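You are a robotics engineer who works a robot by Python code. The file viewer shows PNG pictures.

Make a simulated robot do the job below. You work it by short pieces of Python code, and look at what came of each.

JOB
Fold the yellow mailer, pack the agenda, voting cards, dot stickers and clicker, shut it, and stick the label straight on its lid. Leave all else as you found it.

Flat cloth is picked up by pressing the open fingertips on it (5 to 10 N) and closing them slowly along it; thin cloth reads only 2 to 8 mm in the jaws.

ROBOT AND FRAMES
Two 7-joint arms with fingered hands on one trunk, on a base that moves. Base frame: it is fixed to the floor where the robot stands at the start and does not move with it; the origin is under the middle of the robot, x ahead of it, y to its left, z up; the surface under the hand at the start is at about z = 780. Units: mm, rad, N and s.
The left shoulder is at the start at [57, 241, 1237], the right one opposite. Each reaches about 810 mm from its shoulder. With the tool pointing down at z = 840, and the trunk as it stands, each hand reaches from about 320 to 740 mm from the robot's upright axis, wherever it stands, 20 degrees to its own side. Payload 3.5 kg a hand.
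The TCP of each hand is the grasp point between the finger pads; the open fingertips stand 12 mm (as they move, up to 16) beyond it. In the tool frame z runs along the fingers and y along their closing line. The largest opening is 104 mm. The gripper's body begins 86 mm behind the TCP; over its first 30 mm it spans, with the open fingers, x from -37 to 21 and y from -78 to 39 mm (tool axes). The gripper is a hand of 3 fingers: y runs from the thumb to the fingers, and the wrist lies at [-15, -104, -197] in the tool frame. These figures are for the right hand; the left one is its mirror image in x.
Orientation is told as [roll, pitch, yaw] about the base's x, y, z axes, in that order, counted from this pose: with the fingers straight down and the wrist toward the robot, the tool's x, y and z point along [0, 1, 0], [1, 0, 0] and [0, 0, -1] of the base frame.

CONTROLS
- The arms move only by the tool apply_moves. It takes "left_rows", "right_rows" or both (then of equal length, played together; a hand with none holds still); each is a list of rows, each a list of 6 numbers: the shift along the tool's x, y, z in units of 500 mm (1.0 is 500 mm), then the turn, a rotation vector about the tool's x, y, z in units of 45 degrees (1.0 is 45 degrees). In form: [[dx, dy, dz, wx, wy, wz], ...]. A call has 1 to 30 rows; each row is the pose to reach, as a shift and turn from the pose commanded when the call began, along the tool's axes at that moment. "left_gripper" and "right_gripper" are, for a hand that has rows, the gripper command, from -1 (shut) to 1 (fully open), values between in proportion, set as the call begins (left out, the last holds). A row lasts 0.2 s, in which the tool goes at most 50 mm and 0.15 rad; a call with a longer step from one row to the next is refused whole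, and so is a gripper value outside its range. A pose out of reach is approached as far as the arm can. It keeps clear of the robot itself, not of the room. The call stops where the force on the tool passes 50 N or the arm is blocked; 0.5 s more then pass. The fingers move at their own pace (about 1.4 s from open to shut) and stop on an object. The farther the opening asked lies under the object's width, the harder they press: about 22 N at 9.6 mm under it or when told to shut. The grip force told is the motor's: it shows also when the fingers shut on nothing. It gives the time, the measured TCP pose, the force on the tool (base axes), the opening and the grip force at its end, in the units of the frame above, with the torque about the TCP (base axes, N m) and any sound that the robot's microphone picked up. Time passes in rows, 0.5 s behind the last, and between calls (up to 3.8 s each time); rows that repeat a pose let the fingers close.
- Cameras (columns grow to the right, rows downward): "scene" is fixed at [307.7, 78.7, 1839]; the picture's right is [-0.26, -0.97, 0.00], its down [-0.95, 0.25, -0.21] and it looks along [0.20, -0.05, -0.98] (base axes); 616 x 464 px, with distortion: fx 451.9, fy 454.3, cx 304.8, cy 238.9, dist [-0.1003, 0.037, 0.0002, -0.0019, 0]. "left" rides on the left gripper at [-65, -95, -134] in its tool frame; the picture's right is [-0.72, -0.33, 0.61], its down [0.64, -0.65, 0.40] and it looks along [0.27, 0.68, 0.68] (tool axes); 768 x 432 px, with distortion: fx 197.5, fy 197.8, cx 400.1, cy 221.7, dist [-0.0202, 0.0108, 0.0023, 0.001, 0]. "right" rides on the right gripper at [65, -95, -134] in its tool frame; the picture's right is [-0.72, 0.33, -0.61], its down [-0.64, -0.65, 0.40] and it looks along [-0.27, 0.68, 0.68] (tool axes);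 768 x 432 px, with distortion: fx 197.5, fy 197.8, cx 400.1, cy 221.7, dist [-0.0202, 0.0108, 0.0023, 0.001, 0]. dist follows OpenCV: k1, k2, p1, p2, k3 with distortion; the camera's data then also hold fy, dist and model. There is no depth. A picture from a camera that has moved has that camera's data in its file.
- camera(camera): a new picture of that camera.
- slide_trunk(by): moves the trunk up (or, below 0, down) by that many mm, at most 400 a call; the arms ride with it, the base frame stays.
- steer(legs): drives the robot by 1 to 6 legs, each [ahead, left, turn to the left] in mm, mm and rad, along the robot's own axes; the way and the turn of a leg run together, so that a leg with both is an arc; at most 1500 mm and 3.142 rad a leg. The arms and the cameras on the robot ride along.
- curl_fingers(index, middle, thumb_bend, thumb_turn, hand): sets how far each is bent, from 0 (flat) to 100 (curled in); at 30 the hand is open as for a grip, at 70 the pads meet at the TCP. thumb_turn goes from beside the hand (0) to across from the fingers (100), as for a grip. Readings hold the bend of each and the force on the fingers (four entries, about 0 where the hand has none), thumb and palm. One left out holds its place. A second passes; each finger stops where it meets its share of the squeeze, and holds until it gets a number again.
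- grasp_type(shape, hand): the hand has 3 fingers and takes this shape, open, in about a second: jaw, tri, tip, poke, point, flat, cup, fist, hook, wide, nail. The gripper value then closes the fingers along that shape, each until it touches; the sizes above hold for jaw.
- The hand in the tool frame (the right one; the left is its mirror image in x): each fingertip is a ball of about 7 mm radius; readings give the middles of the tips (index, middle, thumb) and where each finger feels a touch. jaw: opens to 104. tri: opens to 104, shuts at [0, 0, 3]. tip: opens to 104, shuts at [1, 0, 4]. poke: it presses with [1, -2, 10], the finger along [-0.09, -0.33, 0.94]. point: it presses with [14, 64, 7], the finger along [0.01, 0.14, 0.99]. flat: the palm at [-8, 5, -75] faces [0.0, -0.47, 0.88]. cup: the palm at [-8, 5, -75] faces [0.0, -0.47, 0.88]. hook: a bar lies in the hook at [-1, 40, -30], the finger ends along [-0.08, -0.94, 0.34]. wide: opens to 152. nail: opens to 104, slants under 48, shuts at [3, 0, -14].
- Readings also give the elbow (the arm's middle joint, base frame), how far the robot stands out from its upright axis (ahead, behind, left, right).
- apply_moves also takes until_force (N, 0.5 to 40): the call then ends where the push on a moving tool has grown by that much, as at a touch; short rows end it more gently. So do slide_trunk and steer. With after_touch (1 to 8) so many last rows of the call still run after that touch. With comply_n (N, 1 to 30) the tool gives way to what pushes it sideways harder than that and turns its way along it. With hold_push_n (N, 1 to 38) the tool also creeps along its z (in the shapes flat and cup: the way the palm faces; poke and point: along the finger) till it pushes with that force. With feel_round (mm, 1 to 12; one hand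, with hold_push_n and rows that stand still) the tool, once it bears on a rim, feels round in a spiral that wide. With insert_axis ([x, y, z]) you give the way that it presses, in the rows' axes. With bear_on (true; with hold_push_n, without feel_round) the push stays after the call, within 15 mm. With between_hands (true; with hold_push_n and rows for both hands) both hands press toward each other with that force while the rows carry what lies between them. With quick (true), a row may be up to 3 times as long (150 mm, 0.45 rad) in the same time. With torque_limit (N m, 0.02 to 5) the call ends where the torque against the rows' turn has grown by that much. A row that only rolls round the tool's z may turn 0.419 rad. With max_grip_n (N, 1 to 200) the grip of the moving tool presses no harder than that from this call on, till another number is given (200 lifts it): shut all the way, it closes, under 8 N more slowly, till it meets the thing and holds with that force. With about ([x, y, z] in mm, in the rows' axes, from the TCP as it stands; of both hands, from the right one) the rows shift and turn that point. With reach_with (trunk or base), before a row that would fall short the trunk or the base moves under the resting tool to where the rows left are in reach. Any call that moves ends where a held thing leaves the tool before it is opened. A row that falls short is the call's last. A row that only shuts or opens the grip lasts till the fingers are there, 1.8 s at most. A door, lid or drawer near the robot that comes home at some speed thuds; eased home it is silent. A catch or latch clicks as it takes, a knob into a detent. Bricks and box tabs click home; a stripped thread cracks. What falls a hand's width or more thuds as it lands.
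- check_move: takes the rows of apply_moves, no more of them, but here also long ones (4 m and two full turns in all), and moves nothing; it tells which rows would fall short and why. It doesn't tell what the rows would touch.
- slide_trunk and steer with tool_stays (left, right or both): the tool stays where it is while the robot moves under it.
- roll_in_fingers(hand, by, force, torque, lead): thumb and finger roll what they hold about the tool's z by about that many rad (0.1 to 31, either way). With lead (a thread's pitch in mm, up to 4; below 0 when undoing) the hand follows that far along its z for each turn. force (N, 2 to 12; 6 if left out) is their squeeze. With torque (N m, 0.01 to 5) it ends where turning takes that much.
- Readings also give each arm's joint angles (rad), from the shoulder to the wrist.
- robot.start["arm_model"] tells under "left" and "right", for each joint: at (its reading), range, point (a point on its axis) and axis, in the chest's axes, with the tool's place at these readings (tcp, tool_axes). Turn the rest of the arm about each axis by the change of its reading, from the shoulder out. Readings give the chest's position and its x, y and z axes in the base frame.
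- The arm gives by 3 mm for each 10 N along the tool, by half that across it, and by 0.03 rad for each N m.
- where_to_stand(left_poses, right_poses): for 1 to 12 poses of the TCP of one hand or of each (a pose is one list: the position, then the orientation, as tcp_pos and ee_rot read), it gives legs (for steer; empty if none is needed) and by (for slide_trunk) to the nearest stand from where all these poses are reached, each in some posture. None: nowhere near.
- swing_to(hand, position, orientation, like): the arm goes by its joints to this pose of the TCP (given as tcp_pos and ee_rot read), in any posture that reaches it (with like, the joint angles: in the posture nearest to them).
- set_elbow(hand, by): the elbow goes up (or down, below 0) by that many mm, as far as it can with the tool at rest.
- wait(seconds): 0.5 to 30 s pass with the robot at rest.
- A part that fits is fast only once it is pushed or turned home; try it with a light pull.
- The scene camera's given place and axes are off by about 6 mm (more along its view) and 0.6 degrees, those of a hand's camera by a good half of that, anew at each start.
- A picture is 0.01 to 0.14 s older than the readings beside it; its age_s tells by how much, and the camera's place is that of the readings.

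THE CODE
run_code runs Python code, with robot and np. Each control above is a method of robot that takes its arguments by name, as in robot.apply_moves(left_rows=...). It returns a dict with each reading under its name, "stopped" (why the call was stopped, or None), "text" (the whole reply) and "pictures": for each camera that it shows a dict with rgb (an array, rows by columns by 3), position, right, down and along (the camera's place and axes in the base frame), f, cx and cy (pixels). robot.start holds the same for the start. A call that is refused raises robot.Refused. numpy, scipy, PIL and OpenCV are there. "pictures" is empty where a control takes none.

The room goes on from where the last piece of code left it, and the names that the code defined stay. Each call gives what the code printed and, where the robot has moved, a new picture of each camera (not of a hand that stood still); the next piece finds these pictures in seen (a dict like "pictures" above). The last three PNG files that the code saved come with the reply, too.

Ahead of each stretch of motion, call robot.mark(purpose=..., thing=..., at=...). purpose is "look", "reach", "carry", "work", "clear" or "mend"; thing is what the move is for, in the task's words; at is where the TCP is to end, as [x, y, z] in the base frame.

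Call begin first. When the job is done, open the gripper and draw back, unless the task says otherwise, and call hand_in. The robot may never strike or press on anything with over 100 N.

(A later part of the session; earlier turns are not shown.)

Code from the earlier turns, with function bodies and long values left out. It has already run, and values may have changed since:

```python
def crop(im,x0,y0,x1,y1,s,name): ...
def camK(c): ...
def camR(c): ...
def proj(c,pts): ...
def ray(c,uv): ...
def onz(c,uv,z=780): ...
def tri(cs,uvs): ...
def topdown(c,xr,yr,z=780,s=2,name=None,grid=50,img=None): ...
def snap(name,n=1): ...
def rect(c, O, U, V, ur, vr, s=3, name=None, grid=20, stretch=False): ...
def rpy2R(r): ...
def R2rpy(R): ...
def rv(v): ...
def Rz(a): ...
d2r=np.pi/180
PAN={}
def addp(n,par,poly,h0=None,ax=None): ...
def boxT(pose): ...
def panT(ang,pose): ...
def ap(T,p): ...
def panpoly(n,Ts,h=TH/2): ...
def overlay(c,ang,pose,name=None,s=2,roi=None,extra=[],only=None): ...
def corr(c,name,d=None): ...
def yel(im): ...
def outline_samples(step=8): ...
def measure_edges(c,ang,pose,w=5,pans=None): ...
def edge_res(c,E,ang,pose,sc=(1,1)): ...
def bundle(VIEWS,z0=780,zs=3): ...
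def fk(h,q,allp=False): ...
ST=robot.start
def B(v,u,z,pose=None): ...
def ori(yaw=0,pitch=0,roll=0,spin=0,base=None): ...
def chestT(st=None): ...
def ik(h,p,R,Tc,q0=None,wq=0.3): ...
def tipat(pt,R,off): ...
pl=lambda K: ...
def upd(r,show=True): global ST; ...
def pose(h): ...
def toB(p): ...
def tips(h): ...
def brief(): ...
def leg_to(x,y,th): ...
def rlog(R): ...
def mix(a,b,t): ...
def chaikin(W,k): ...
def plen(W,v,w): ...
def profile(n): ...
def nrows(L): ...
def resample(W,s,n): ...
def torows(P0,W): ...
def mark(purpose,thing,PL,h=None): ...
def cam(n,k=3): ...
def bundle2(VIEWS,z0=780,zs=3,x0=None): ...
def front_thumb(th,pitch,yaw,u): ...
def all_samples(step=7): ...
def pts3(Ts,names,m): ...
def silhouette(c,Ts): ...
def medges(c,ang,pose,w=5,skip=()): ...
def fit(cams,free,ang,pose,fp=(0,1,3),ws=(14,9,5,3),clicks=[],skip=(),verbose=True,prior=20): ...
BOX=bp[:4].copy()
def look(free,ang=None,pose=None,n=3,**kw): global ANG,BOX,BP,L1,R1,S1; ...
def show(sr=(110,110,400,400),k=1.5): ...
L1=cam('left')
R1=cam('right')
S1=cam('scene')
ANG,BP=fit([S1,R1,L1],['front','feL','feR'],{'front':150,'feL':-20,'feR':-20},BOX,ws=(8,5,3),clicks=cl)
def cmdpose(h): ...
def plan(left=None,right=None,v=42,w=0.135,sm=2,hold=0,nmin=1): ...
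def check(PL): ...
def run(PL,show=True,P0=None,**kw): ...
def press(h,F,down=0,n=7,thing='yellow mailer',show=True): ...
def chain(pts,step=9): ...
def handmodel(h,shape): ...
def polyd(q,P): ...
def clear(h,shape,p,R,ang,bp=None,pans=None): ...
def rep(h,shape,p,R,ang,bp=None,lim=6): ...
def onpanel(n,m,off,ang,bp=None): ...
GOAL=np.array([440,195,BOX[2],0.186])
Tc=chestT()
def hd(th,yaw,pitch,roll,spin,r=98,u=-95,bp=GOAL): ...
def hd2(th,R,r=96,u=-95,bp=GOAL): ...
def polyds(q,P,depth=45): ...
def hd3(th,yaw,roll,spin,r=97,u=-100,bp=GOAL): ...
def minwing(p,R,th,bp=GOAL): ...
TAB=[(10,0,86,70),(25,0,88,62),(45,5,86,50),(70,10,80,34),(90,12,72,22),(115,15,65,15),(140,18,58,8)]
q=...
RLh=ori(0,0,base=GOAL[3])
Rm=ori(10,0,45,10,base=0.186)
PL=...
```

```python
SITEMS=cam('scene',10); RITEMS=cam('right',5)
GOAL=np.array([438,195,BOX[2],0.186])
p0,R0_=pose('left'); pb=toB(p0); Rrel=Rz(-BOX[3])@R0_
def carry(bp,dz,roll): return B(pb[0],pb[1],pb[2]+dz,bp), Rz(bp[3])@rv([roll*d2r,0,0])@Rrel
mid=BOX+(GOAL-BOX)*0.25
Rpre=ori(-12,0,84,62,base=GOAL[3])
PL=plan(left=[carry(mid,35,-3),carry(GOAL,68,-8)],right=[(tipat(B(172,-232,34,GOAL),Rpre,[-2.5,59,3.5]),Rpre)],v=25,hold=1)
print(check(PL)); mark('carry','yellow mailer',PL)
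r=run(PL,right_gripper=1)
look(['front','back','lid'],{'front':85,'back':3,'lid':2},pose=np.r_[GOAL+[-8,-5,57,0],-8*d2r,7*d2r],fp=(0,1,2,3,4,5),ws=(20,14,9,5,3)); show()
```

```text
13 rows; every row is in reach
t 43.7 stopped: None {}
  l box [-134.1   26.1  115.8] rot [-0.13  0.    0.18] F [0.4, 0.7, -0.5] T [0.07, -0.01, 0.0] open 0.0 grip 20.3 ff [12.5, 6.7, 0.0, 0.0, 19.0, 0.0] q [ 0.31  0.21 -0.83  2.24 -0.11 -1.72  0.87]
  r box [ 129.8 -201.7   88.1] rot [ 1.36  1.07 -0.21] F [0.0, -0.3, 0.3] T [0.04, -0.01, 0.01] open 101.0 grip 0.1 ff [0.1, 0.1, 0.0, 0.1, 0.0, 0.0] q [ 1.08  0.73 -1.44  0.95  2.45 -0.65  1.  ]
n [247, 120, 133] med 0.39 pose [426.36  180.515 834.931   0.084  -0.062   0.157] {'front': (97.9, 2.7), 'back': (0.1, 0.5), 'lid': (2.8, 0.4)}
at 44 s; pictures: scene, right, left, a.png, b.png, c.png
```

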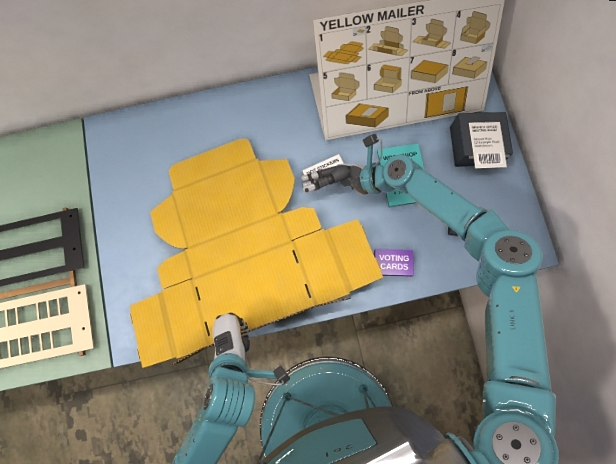

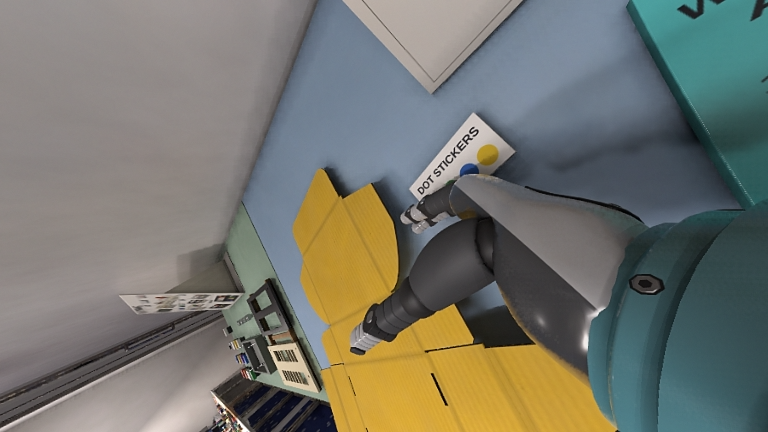

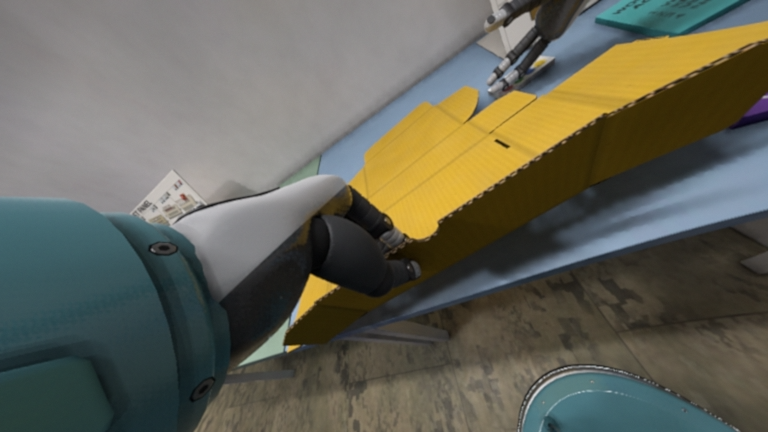

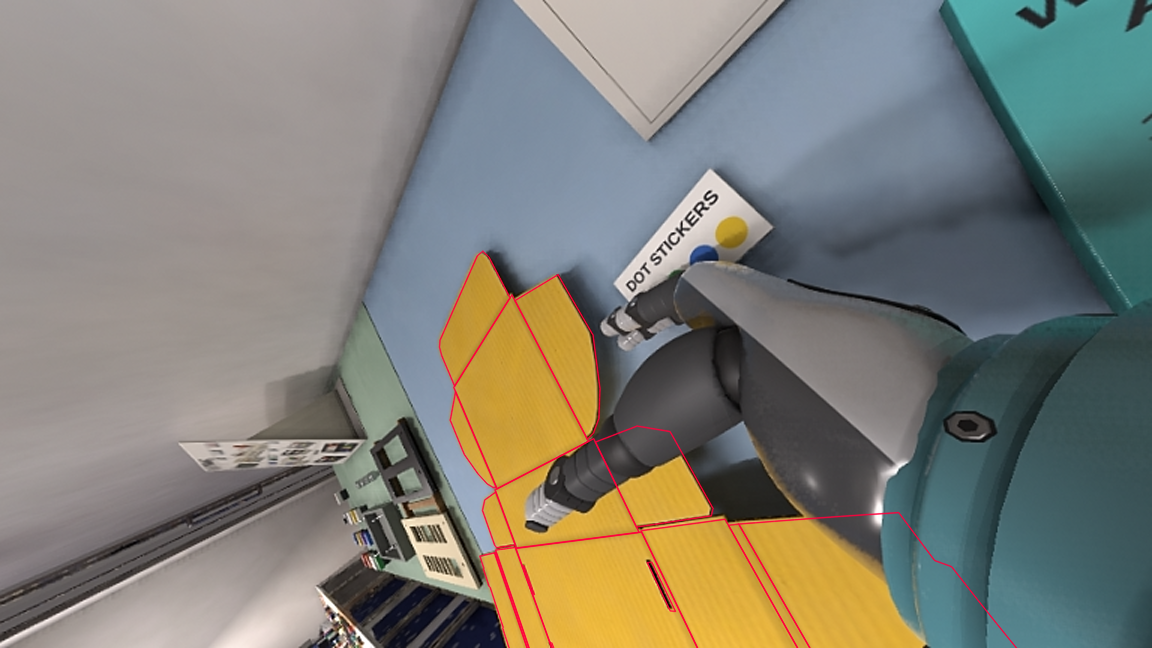

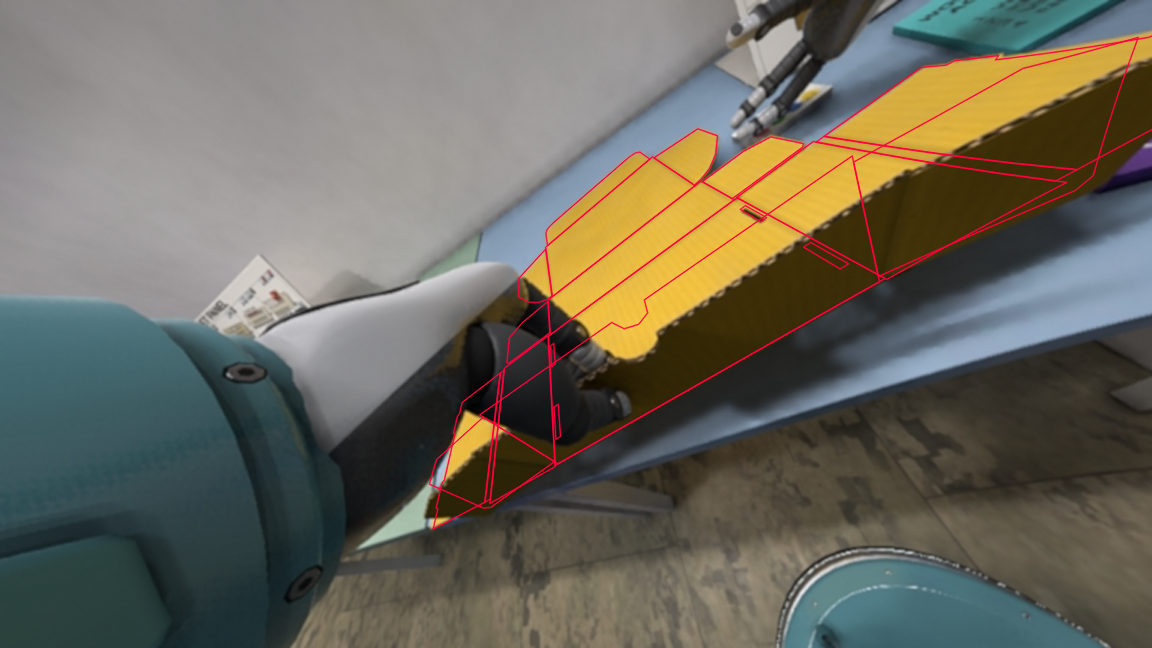

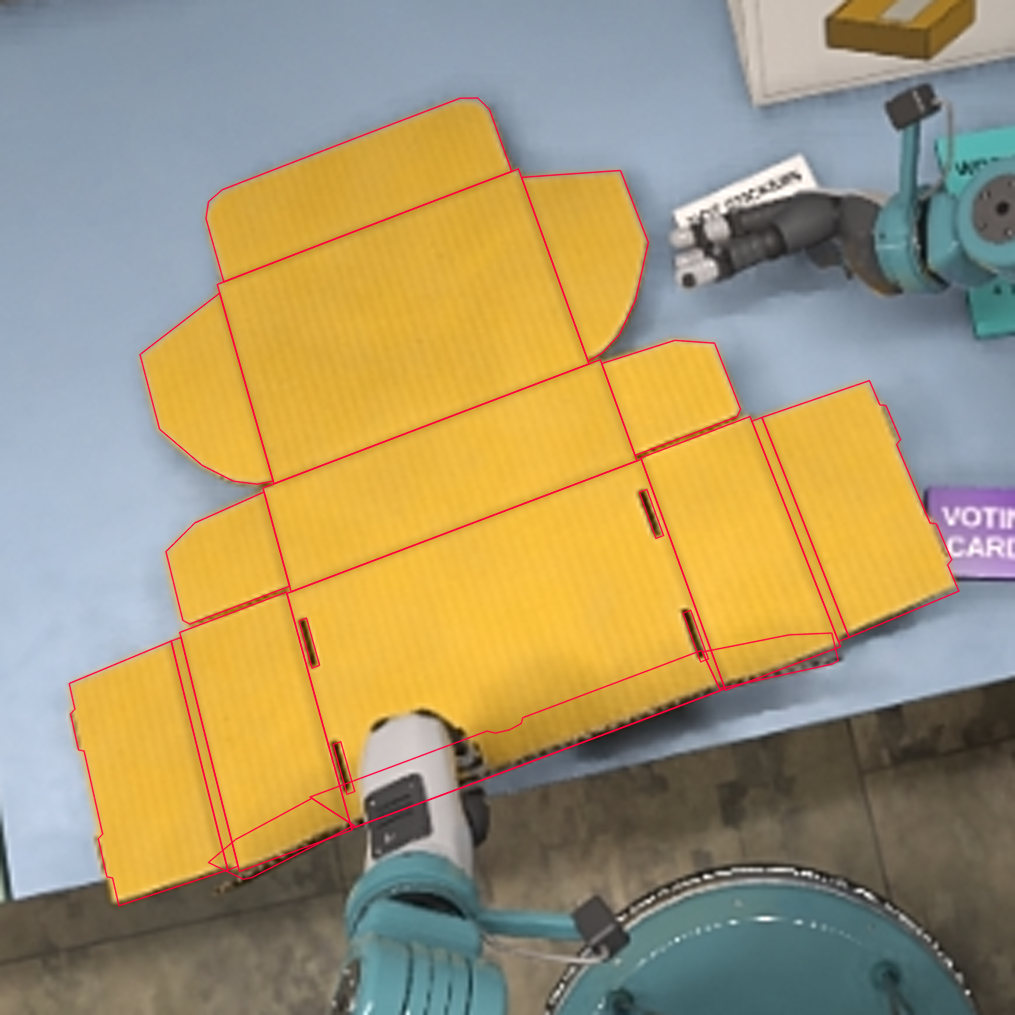

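```python
ANG,BP=fit([S1,R1,L1],['front','back','lid'],{**ANG,'front':80,'feL':-8,'feR':-8},BP,fp=(0,1,2,3,4,5),ws=(5,3))
Ts=panT(ANG,BP); tgt=ap(Ts['lid'],[177,-104,0]); out=ap(Ts['lid'],[177,-185,0]); print(tgt,out)
Rin=ori(-8,0,85,66,base=BP[3]); FC=[-2.5,59,3.5]
W=[(tipat([out[0],out[1],BOX[2]+18],Rin,FC),Rin),(tipat([tgt[0],tgt[1],BOX[2]+15.5],Rin,FC),Rin)]
for p,R in W: print(rep('right','open',p,R,ANG,BP,8))
PL=plan(right=W,v=28); print(check(PL))
mark('reach','yellow mailer: back wall',PL); r=run(PL)
print(tips('right'))
R1,L1,S1=cam('right'),cam('left'),cam('scene'); show()
```

```text
n [272, 120, 146] med 0.41 pose [426.491 180.676 834.751   0.084  -0.062   0.155] {'front': (79.9, 0.4), 'back': (-0.0, 0.5), 'lid': (2.9, 0.4)}
[610.166  91.103 814.895] [617.297  10.572 819.886]
{'table/middle': 6.3}
{'lid/index': 7.3, 'beR/middle': -6.8, 'beR/palm': -9.0, 'wingR/index': -5.9, 'table/middle': 3.8}
5 rows; every row is in reach
t 45.3 stopped: None {}
  l box [-134.3   27.   116.5] rot [-0.13 -0.    0.19] F [-2.4, 1.9, 0.2] T [0.01, 0.06, -0.02] open 0.0 grip 19.5 ff [13.6, 4.5, 0.1, 0.0, 19.9, 0.0] q [ 0.3   0.21 -0.83  2.25 -0.13 -1.72  0.88]
  r box [ 100.5 -109.8   69.1] rot [ 1.36  1.14 -0.24] F [1.7, -1.8, -1.6] T [-0.03, -0.01, 0.19] open 101.0 grip 0.0 ff [0.4, 1.3, 0.0, 0.0, 0.0, 1.8] q [ 1.1   0.65 -1.58  1.15  2.32 -0.4   1.31]
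[[618.228  90.123 800.332]
 [603.401  90.992 791.385]
 [564.749 100.23  904.443]]
at 45 s; pictures: scene, right, a.png, b.png, c.png
```

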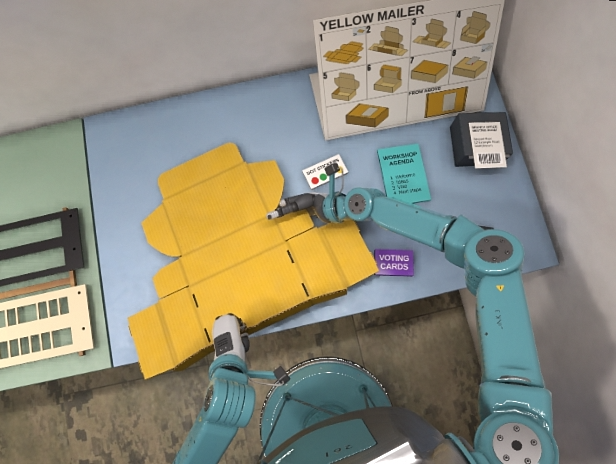

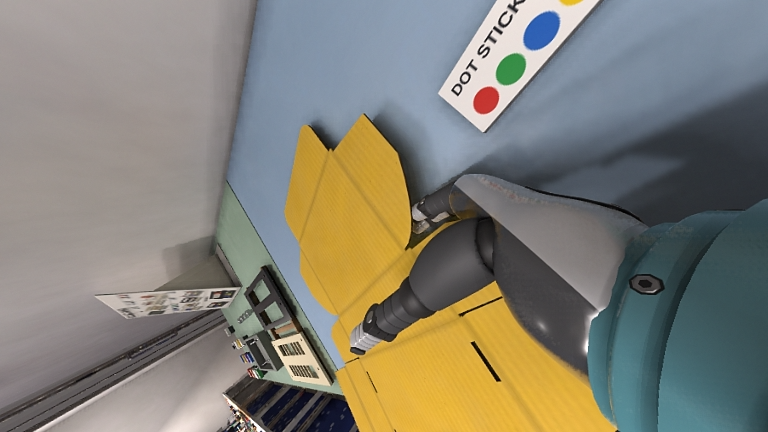

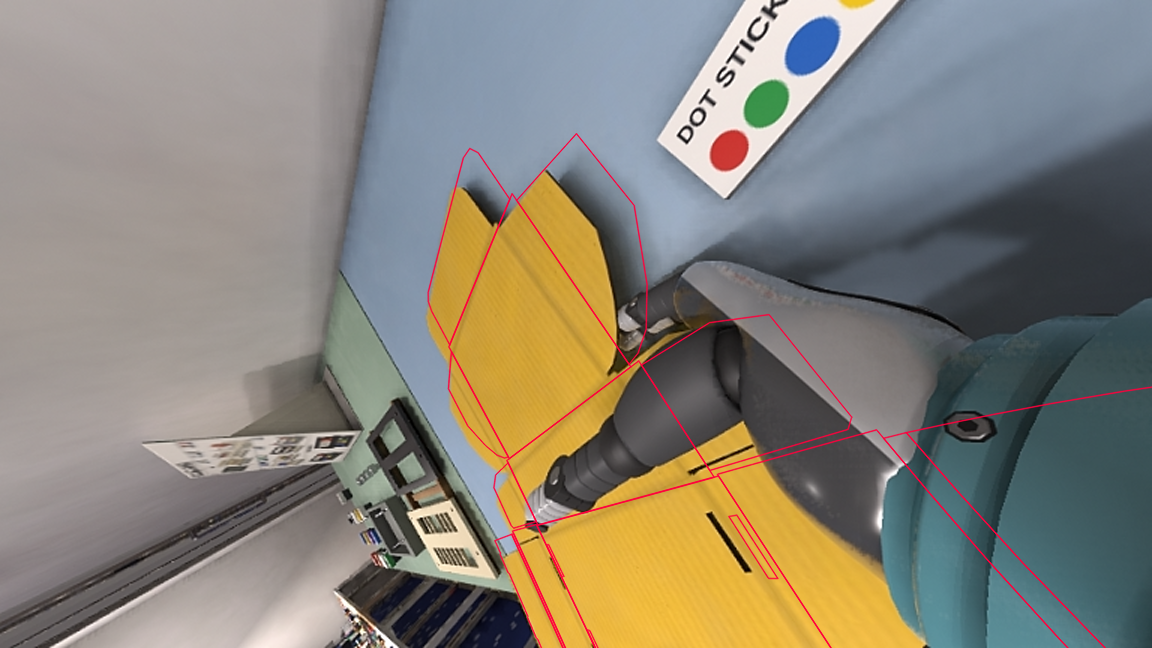

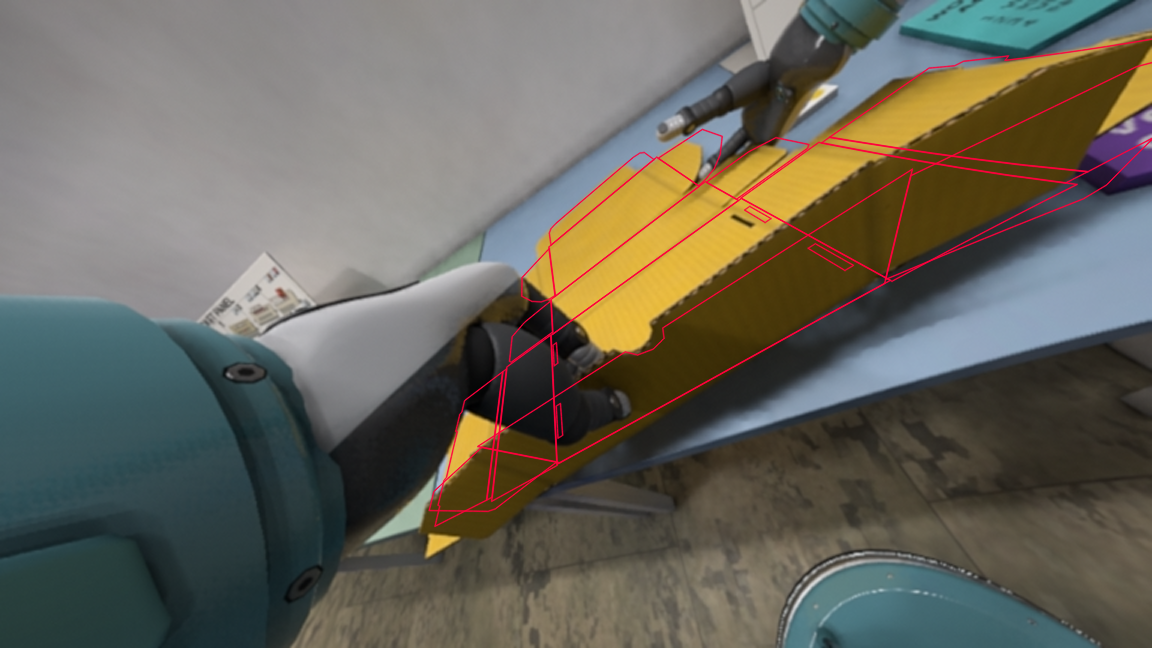

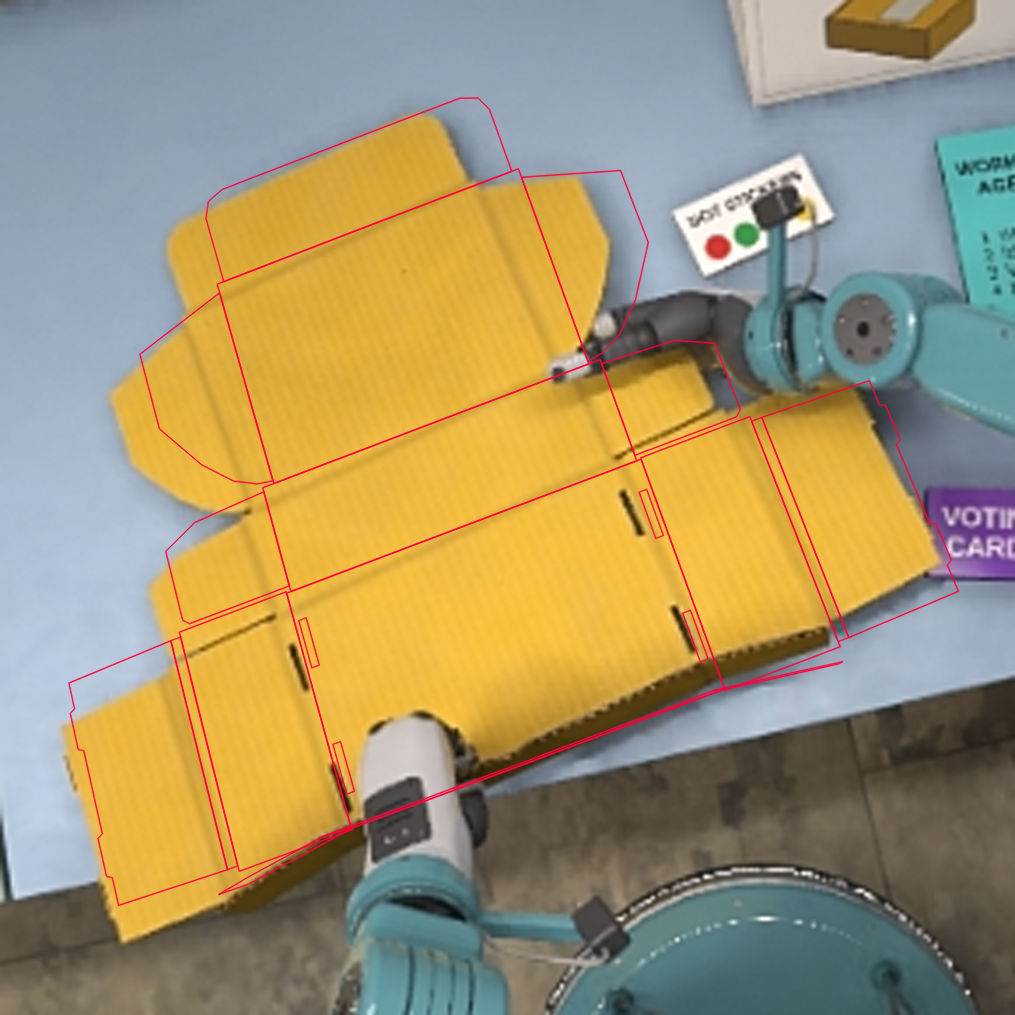

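```python
bp=BP.copy(); bp[:4]+=[-8,8,0,0.06]
ANG,BP=fit([S1,R1,L1],['front','back','lid','beR','sideR','inR','feR','feL'],{**ANG,'front':95},bp,fp=(0,1,2,3,4,5),ws=(16,12,8,5,3),prior=8); show()
p,R=pose('right'); print(rep('right','open',p,R,ANG,BP,10)); print(ap(np.linalg.inv(boxT(BP)),tips('right')))
```

```text
n [263, 123, 153] med 0.32 pose [421.41  187.074 835.731   0.161  -0.057   0.167] {'front': (85.5, 0.8), 'back': (1.1, 0.6), 'lid': (2.3, 0.5), 'beR': (2.7, 1.2), 'sideR': (-1.4, 0.6), 'inR': (3.9, 1.3), 'feR': (350.8, 0.4), 'feL': (-7.0, 0.5)}
{'beR/middle': 0.5, 'beR/palm': -6.8, 'wingR/index': 5.4, 'table/middle': 2.5}
[[ 182.778 -125.826  -12.243]
 [ 169.958 -122.028  -23.283]
 [ 114.887 -112.959   82.766]]
at 45 s; pictures: a.png, b.png, c.png
```

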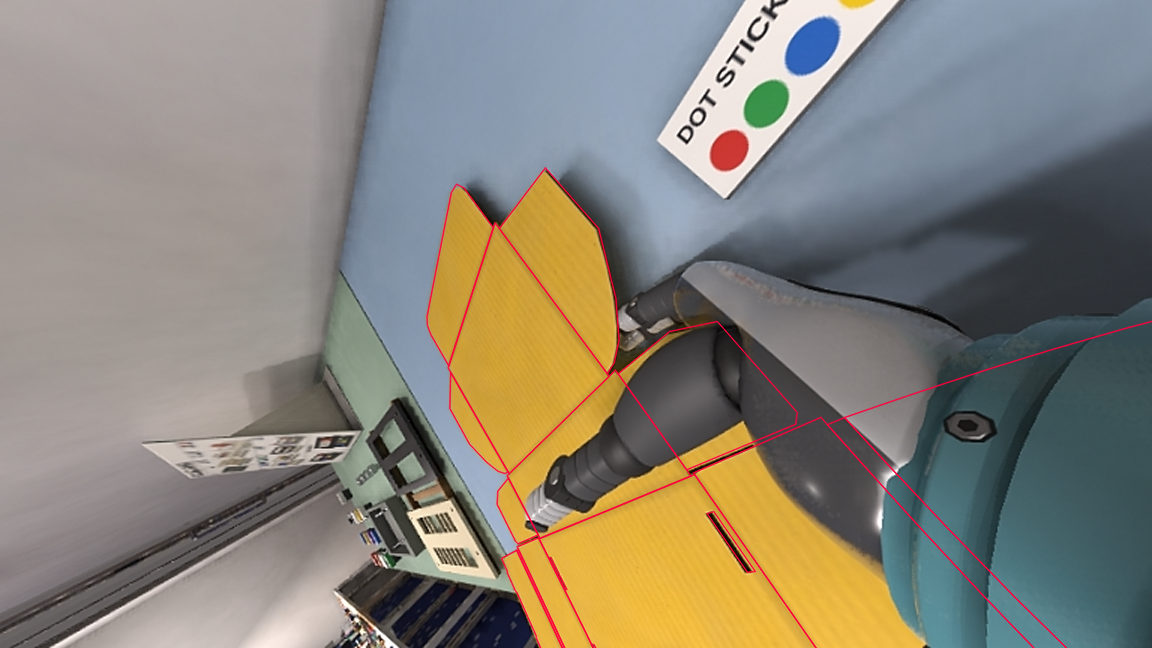

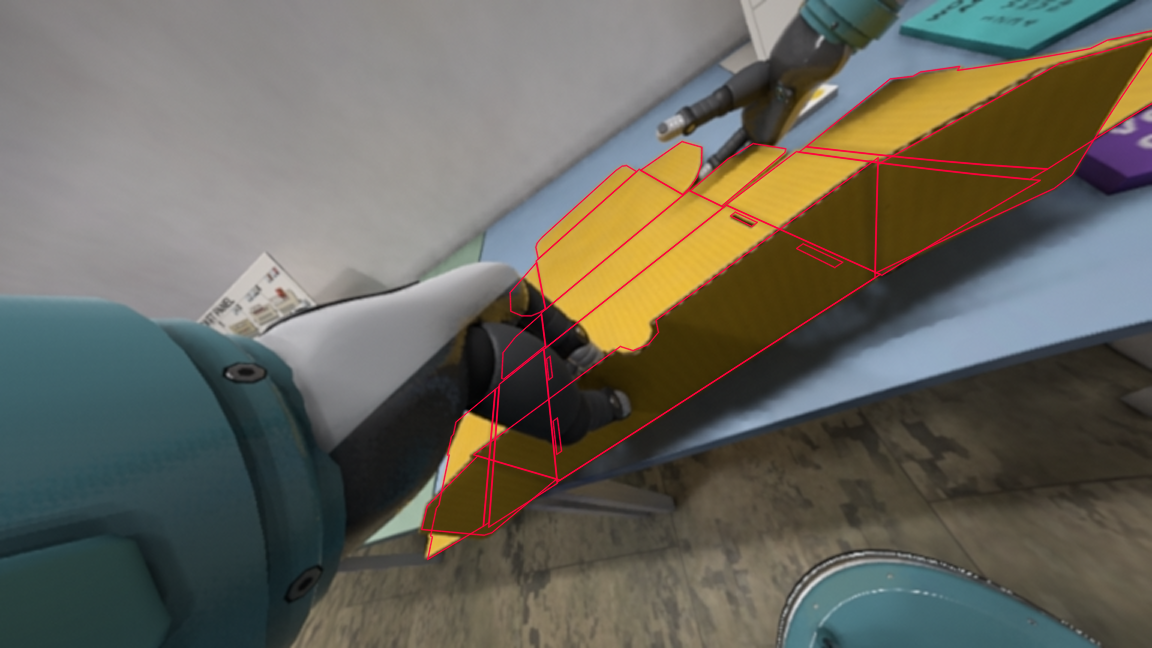

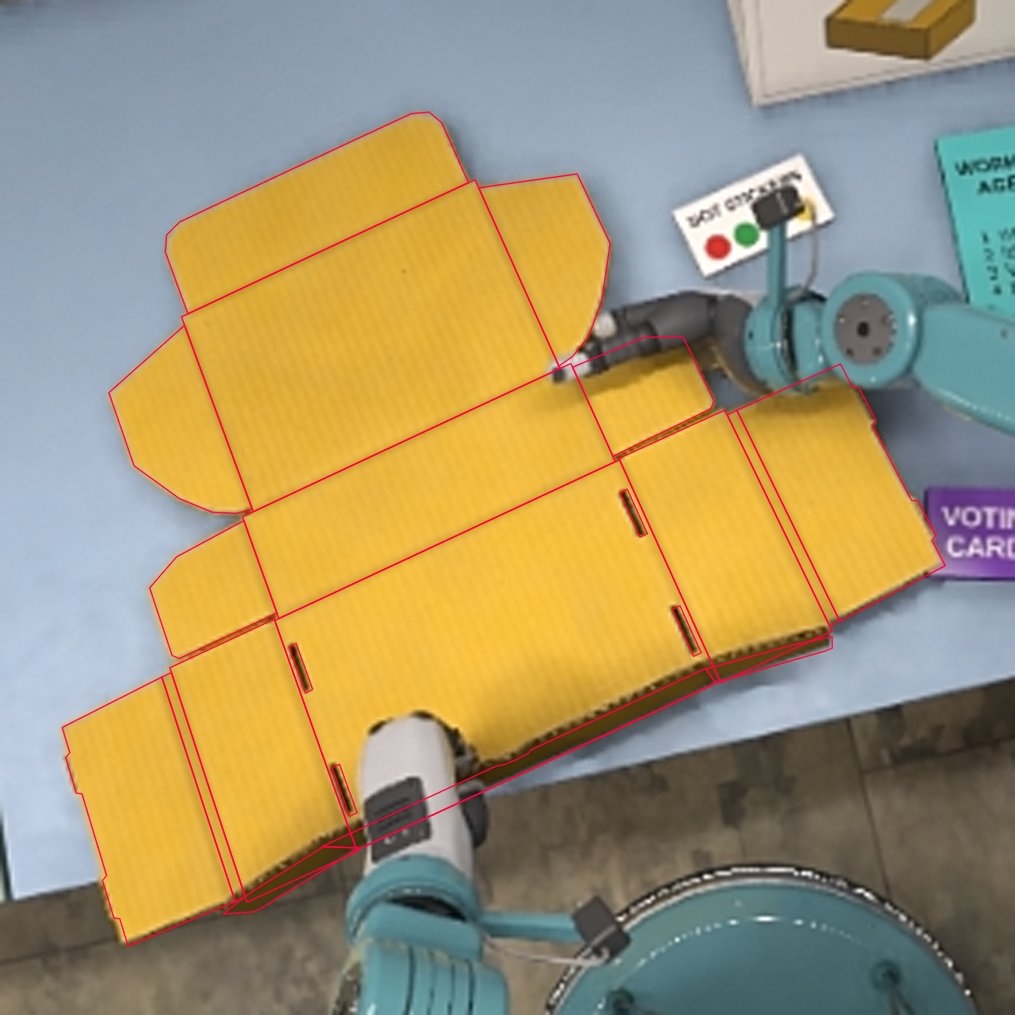

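```python
ANG['feR']=-9
p,R=cmdpose('left'); pr,Rr=pose('right')
tc=pr+Rr@FC; Rn=ori(2,0,85,66,base=0.165); e_v=np.array([np.cos(.165),np.sin(.165),0]); e_u=np.array([-np.sin(.165),np.cos(.165),0])
PL=plan(left=[(np.array([p[0],p[1],BOX[2]+50.5]),ori(0,0,base=0.18))],right=[(tipat(tc+14*e_v+4*e_u+[0,0,1],Rn,FC),Rn)],v=18,hold=1)
print(check(PL)); mark('carry','yellow mailer',PL); r=run(PL)
look(['front','back','lid','wingR'],{'front':80,'back':0,'lid':-2,'beR':0,'sideR':0,'inR':0},pose=[435,188,787,0.165,-0.03,-0.08],fp=(0,1,2,3,4,5),ws=(16,12,8,5,3),prior=8); show()
p,R=pose('right'); print(rep('right','open',p,R,ANG,BP,10)); print(ap(np.linalg.inv(boxT(BP)),tips('right')))
```

```text
6 rows; every row is in reach
t 46.7 stopped: None {}
  l box [-133.8   24.4   50.9] rot [-0.01  0.    0.17] F [0.6, -0.4, 0.6] T [-0.02, -0.09, 0.07] open 0.0 grip 20.3 ff [17.0, 3.4, 0.0, 0.0, 20.0, 0.0] q [ 0.27  0.21 -0.92  2.05 -0.24 -1.59  0.9 ]
  r box [ 113.1 -109.3   70.5] rot [1.36 1.15 0.  ] F [-1.3, -0.1, 0.3] T [-0.01, 0.06, 0.01] open 99.2 grip 0.1 ff [0.8, 0.7, 0.1, 0.0, 0.1, 0.1] q [ 1.11  0.43 -1.42  0.63  2.39 -0.89  0.94]
n [225, 144, 123] med 0.28 pose [433.177 191.859 793.644   0.19   -0.029  -0.093] {'front': (88.4, 0.4), 'back': (-0.2, 0.7), 'lid': (3.2, 0.6), 'wingR': (1.8, 0.6)}
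{'beR/middle': 3.5, 'wingR/index': 4.4, 'table/middle': 3.7}
[[ 175.357 -128.423  -14.119]
 [ 159.524 -128.476  -19.77 ]
 [ 132.922 -124.27    96.595]]
at 47 s; pictures: scene, right, left, a.png, b.png, c.png
```

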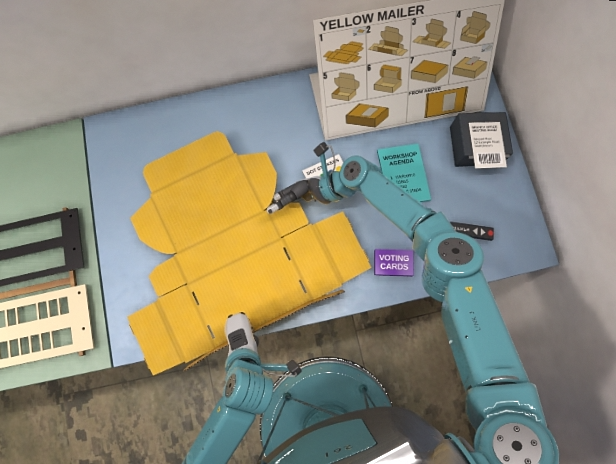

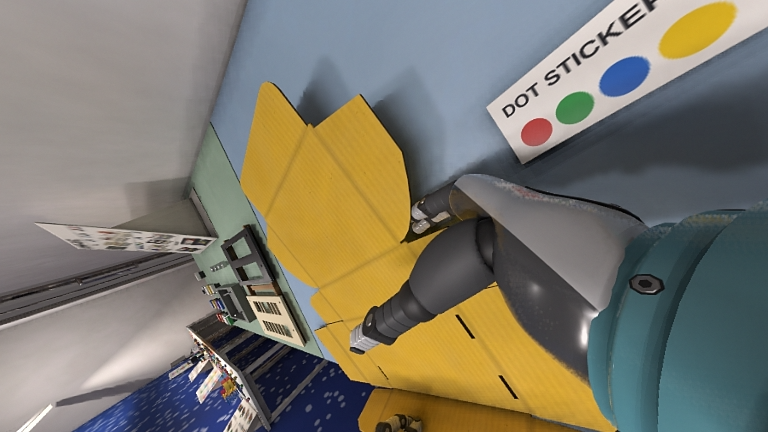

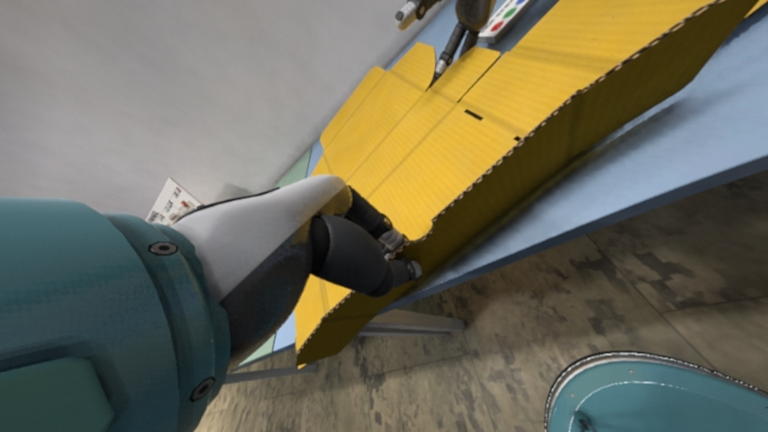

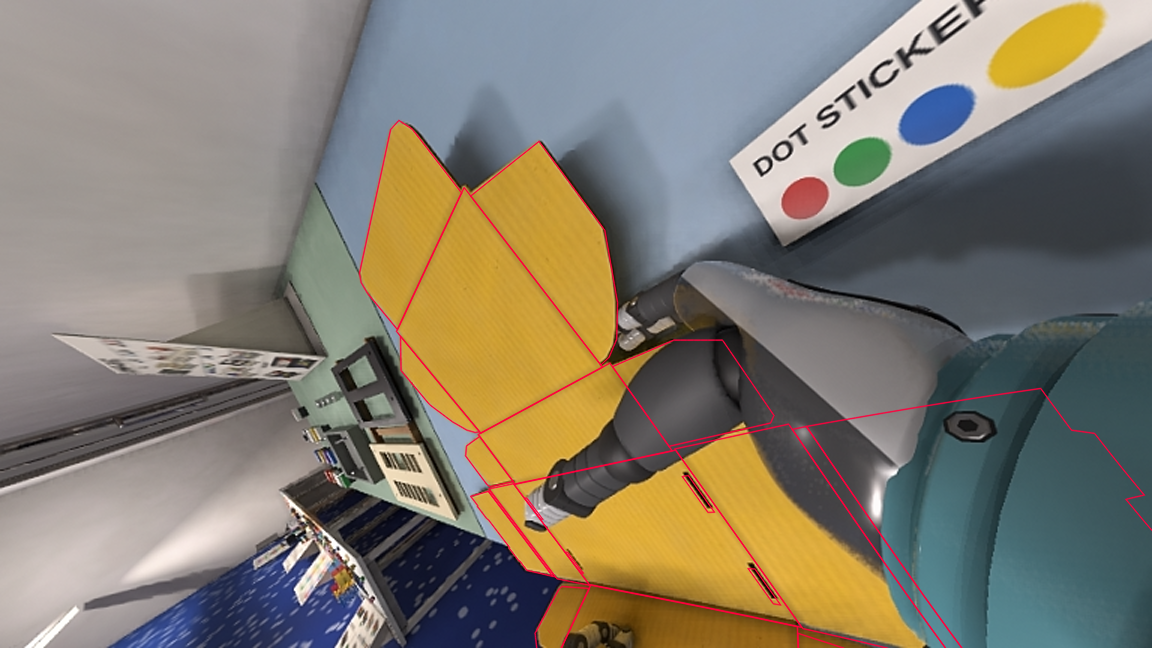

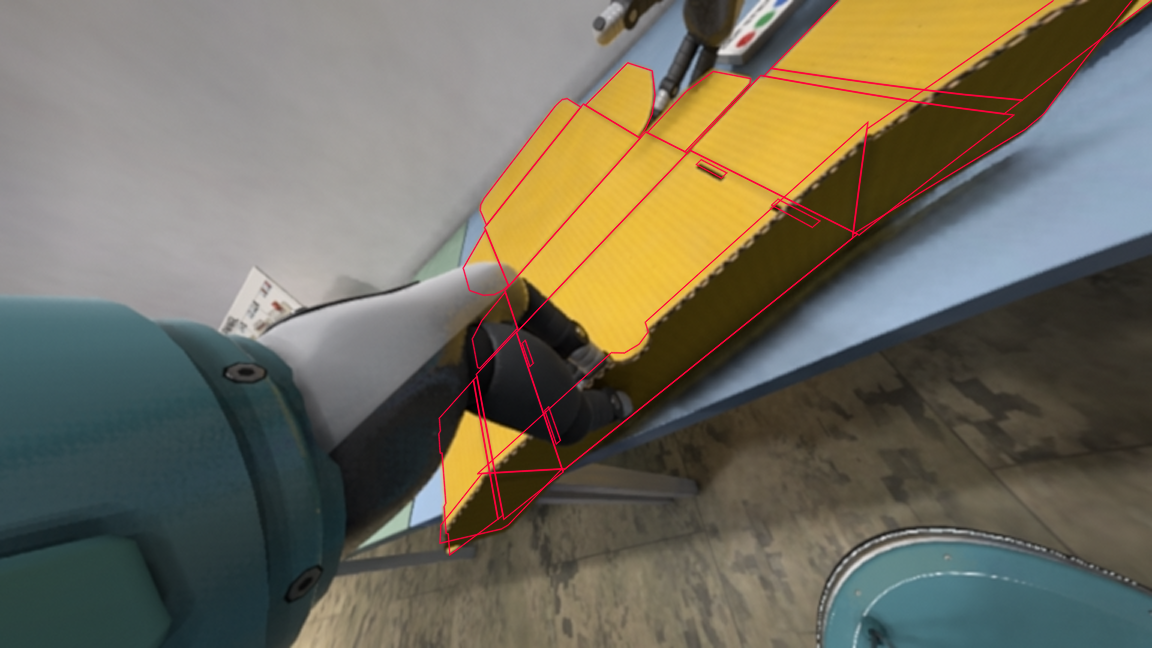

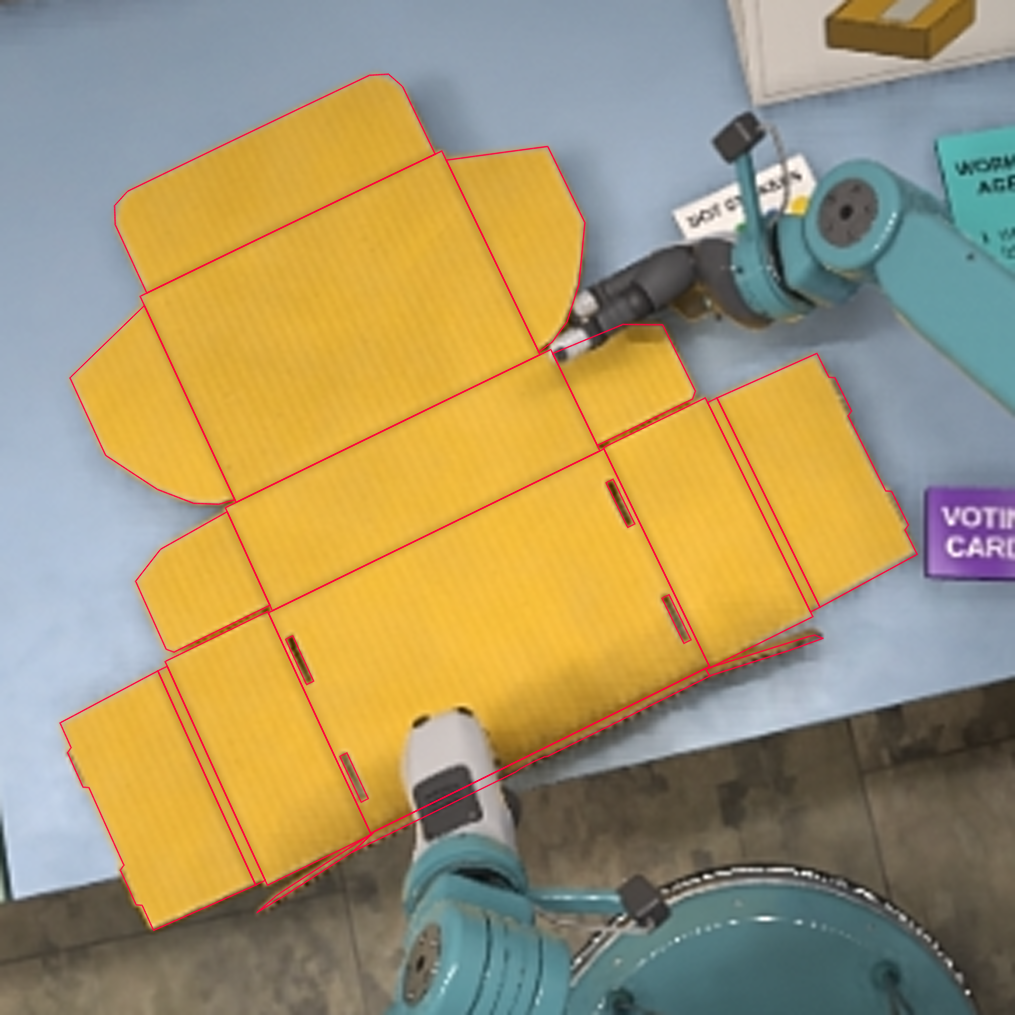

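```python
BOX=np.array([433.5,191.9,BOX[2],0.19])
p,R=pose('left'); pb=toB(p); print(pb)
Rh=ori(0,0)
W=[(p,R)]*2+[(B(pb[0]+1,pb[1]-1,z),Rh) for z in (48,43,35,27,22)]
PL={'left':W}; mark('reach','yellow mailer: floor',PL); r=run(PL,left_gripper=1)
r=press('left',20,down=5,n=6)
look(['front','back','lid','wingR','beR'],{'front':82,'back':14,'lid':0},ws=(16,12,8,5,3),prior=8); show()
p,R=pose('right'); print(rep('right','open',p,R,ANG,BP,10)); print(ap(np.linalg.inv(panT(ANG,BP)['back']),tips('right')), toB(tips('left')))
```

```text
[-81.846  35.089  50.916]
t 50.7 stopped: None {}
  l box [-78.6  35.4  22.1] rot [ 0.   -0.    0.19] F [0.0, -1.6, 0.8] T [0.0, -0.06, -0.01] open 103.2 grip 0.1 ff [0.0, 1.0, 0.0, 0.0, 0.0, 0.0] q [ 0.25  0.2  -0.93  1.96 -0.29 -1.51  0.94]
  r box [ 147.  -128.1   70.2] rot [1.36 1.15 0.  ] F [0.4, 0.6, 0.4] T [-0.04, 0.0, -0.01] open 101.7 grip 0.1 ff [0.8, 0.4, 0.0, 0.0, 0.0, 0.0] q [ 1.11  0.43 -1.42  0.63  2.39 -0.89  0.94]
t 52.4 stopped: None {}
  l box [-77.5  35.7  10.1] rot [ 0.   -0.04  0.2 ] F [-4.5, 0.4, 16.6] T [0.34, -1.01, 0.14] open 103.8 grip 0.2 ff [0.1, 16.9, 0.0, 0.0, 0.0, 0.1] q [ 0.23  0.21 -0.95  1.92 -0.35 -1.44  0.98]
  r box [ 145.7 -127.2   70.1] rot [1.36 1.15 0.  ] F [0.9, 0.1, -3.1] T [-0.02, 0.06, -0.01] open 101.1 grip 0.2 ff [4.1, 0.4, 0.0, 0.0, 0.1, 0.0] q [ 1.11  0.43 -1.42  0.63  2.39 -0.89  0.94]
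n [242, 133, 115] med 0.53 pose [435.741 194.405 780.784   0.198   0.      0.   ] {'front': (76.8, 0.2), 'back': (18.3, 0.3), 'lid': (-0.6, 0.4), 'wingR': (13.1, 0.4), 'beR': (3.5, 0.4)}
{'back/middle': 10.0, 'beR/middle': 0.2, 'wingR/index': 8.3, 'table/middle': 3.3}
[[ 170.732 -130.345   -4.088]
 [ 154.792 -131.294  -12.96 ]
 [ 154.939 -123.391  106.219]] [[ -20.706   28.532   10.16 ]
 [ -19.989   46.436    9.246]
 [-138.804   33.868    5.059]]
at 52 s; pictures: scene, left, a.png, b.png, c.png
```

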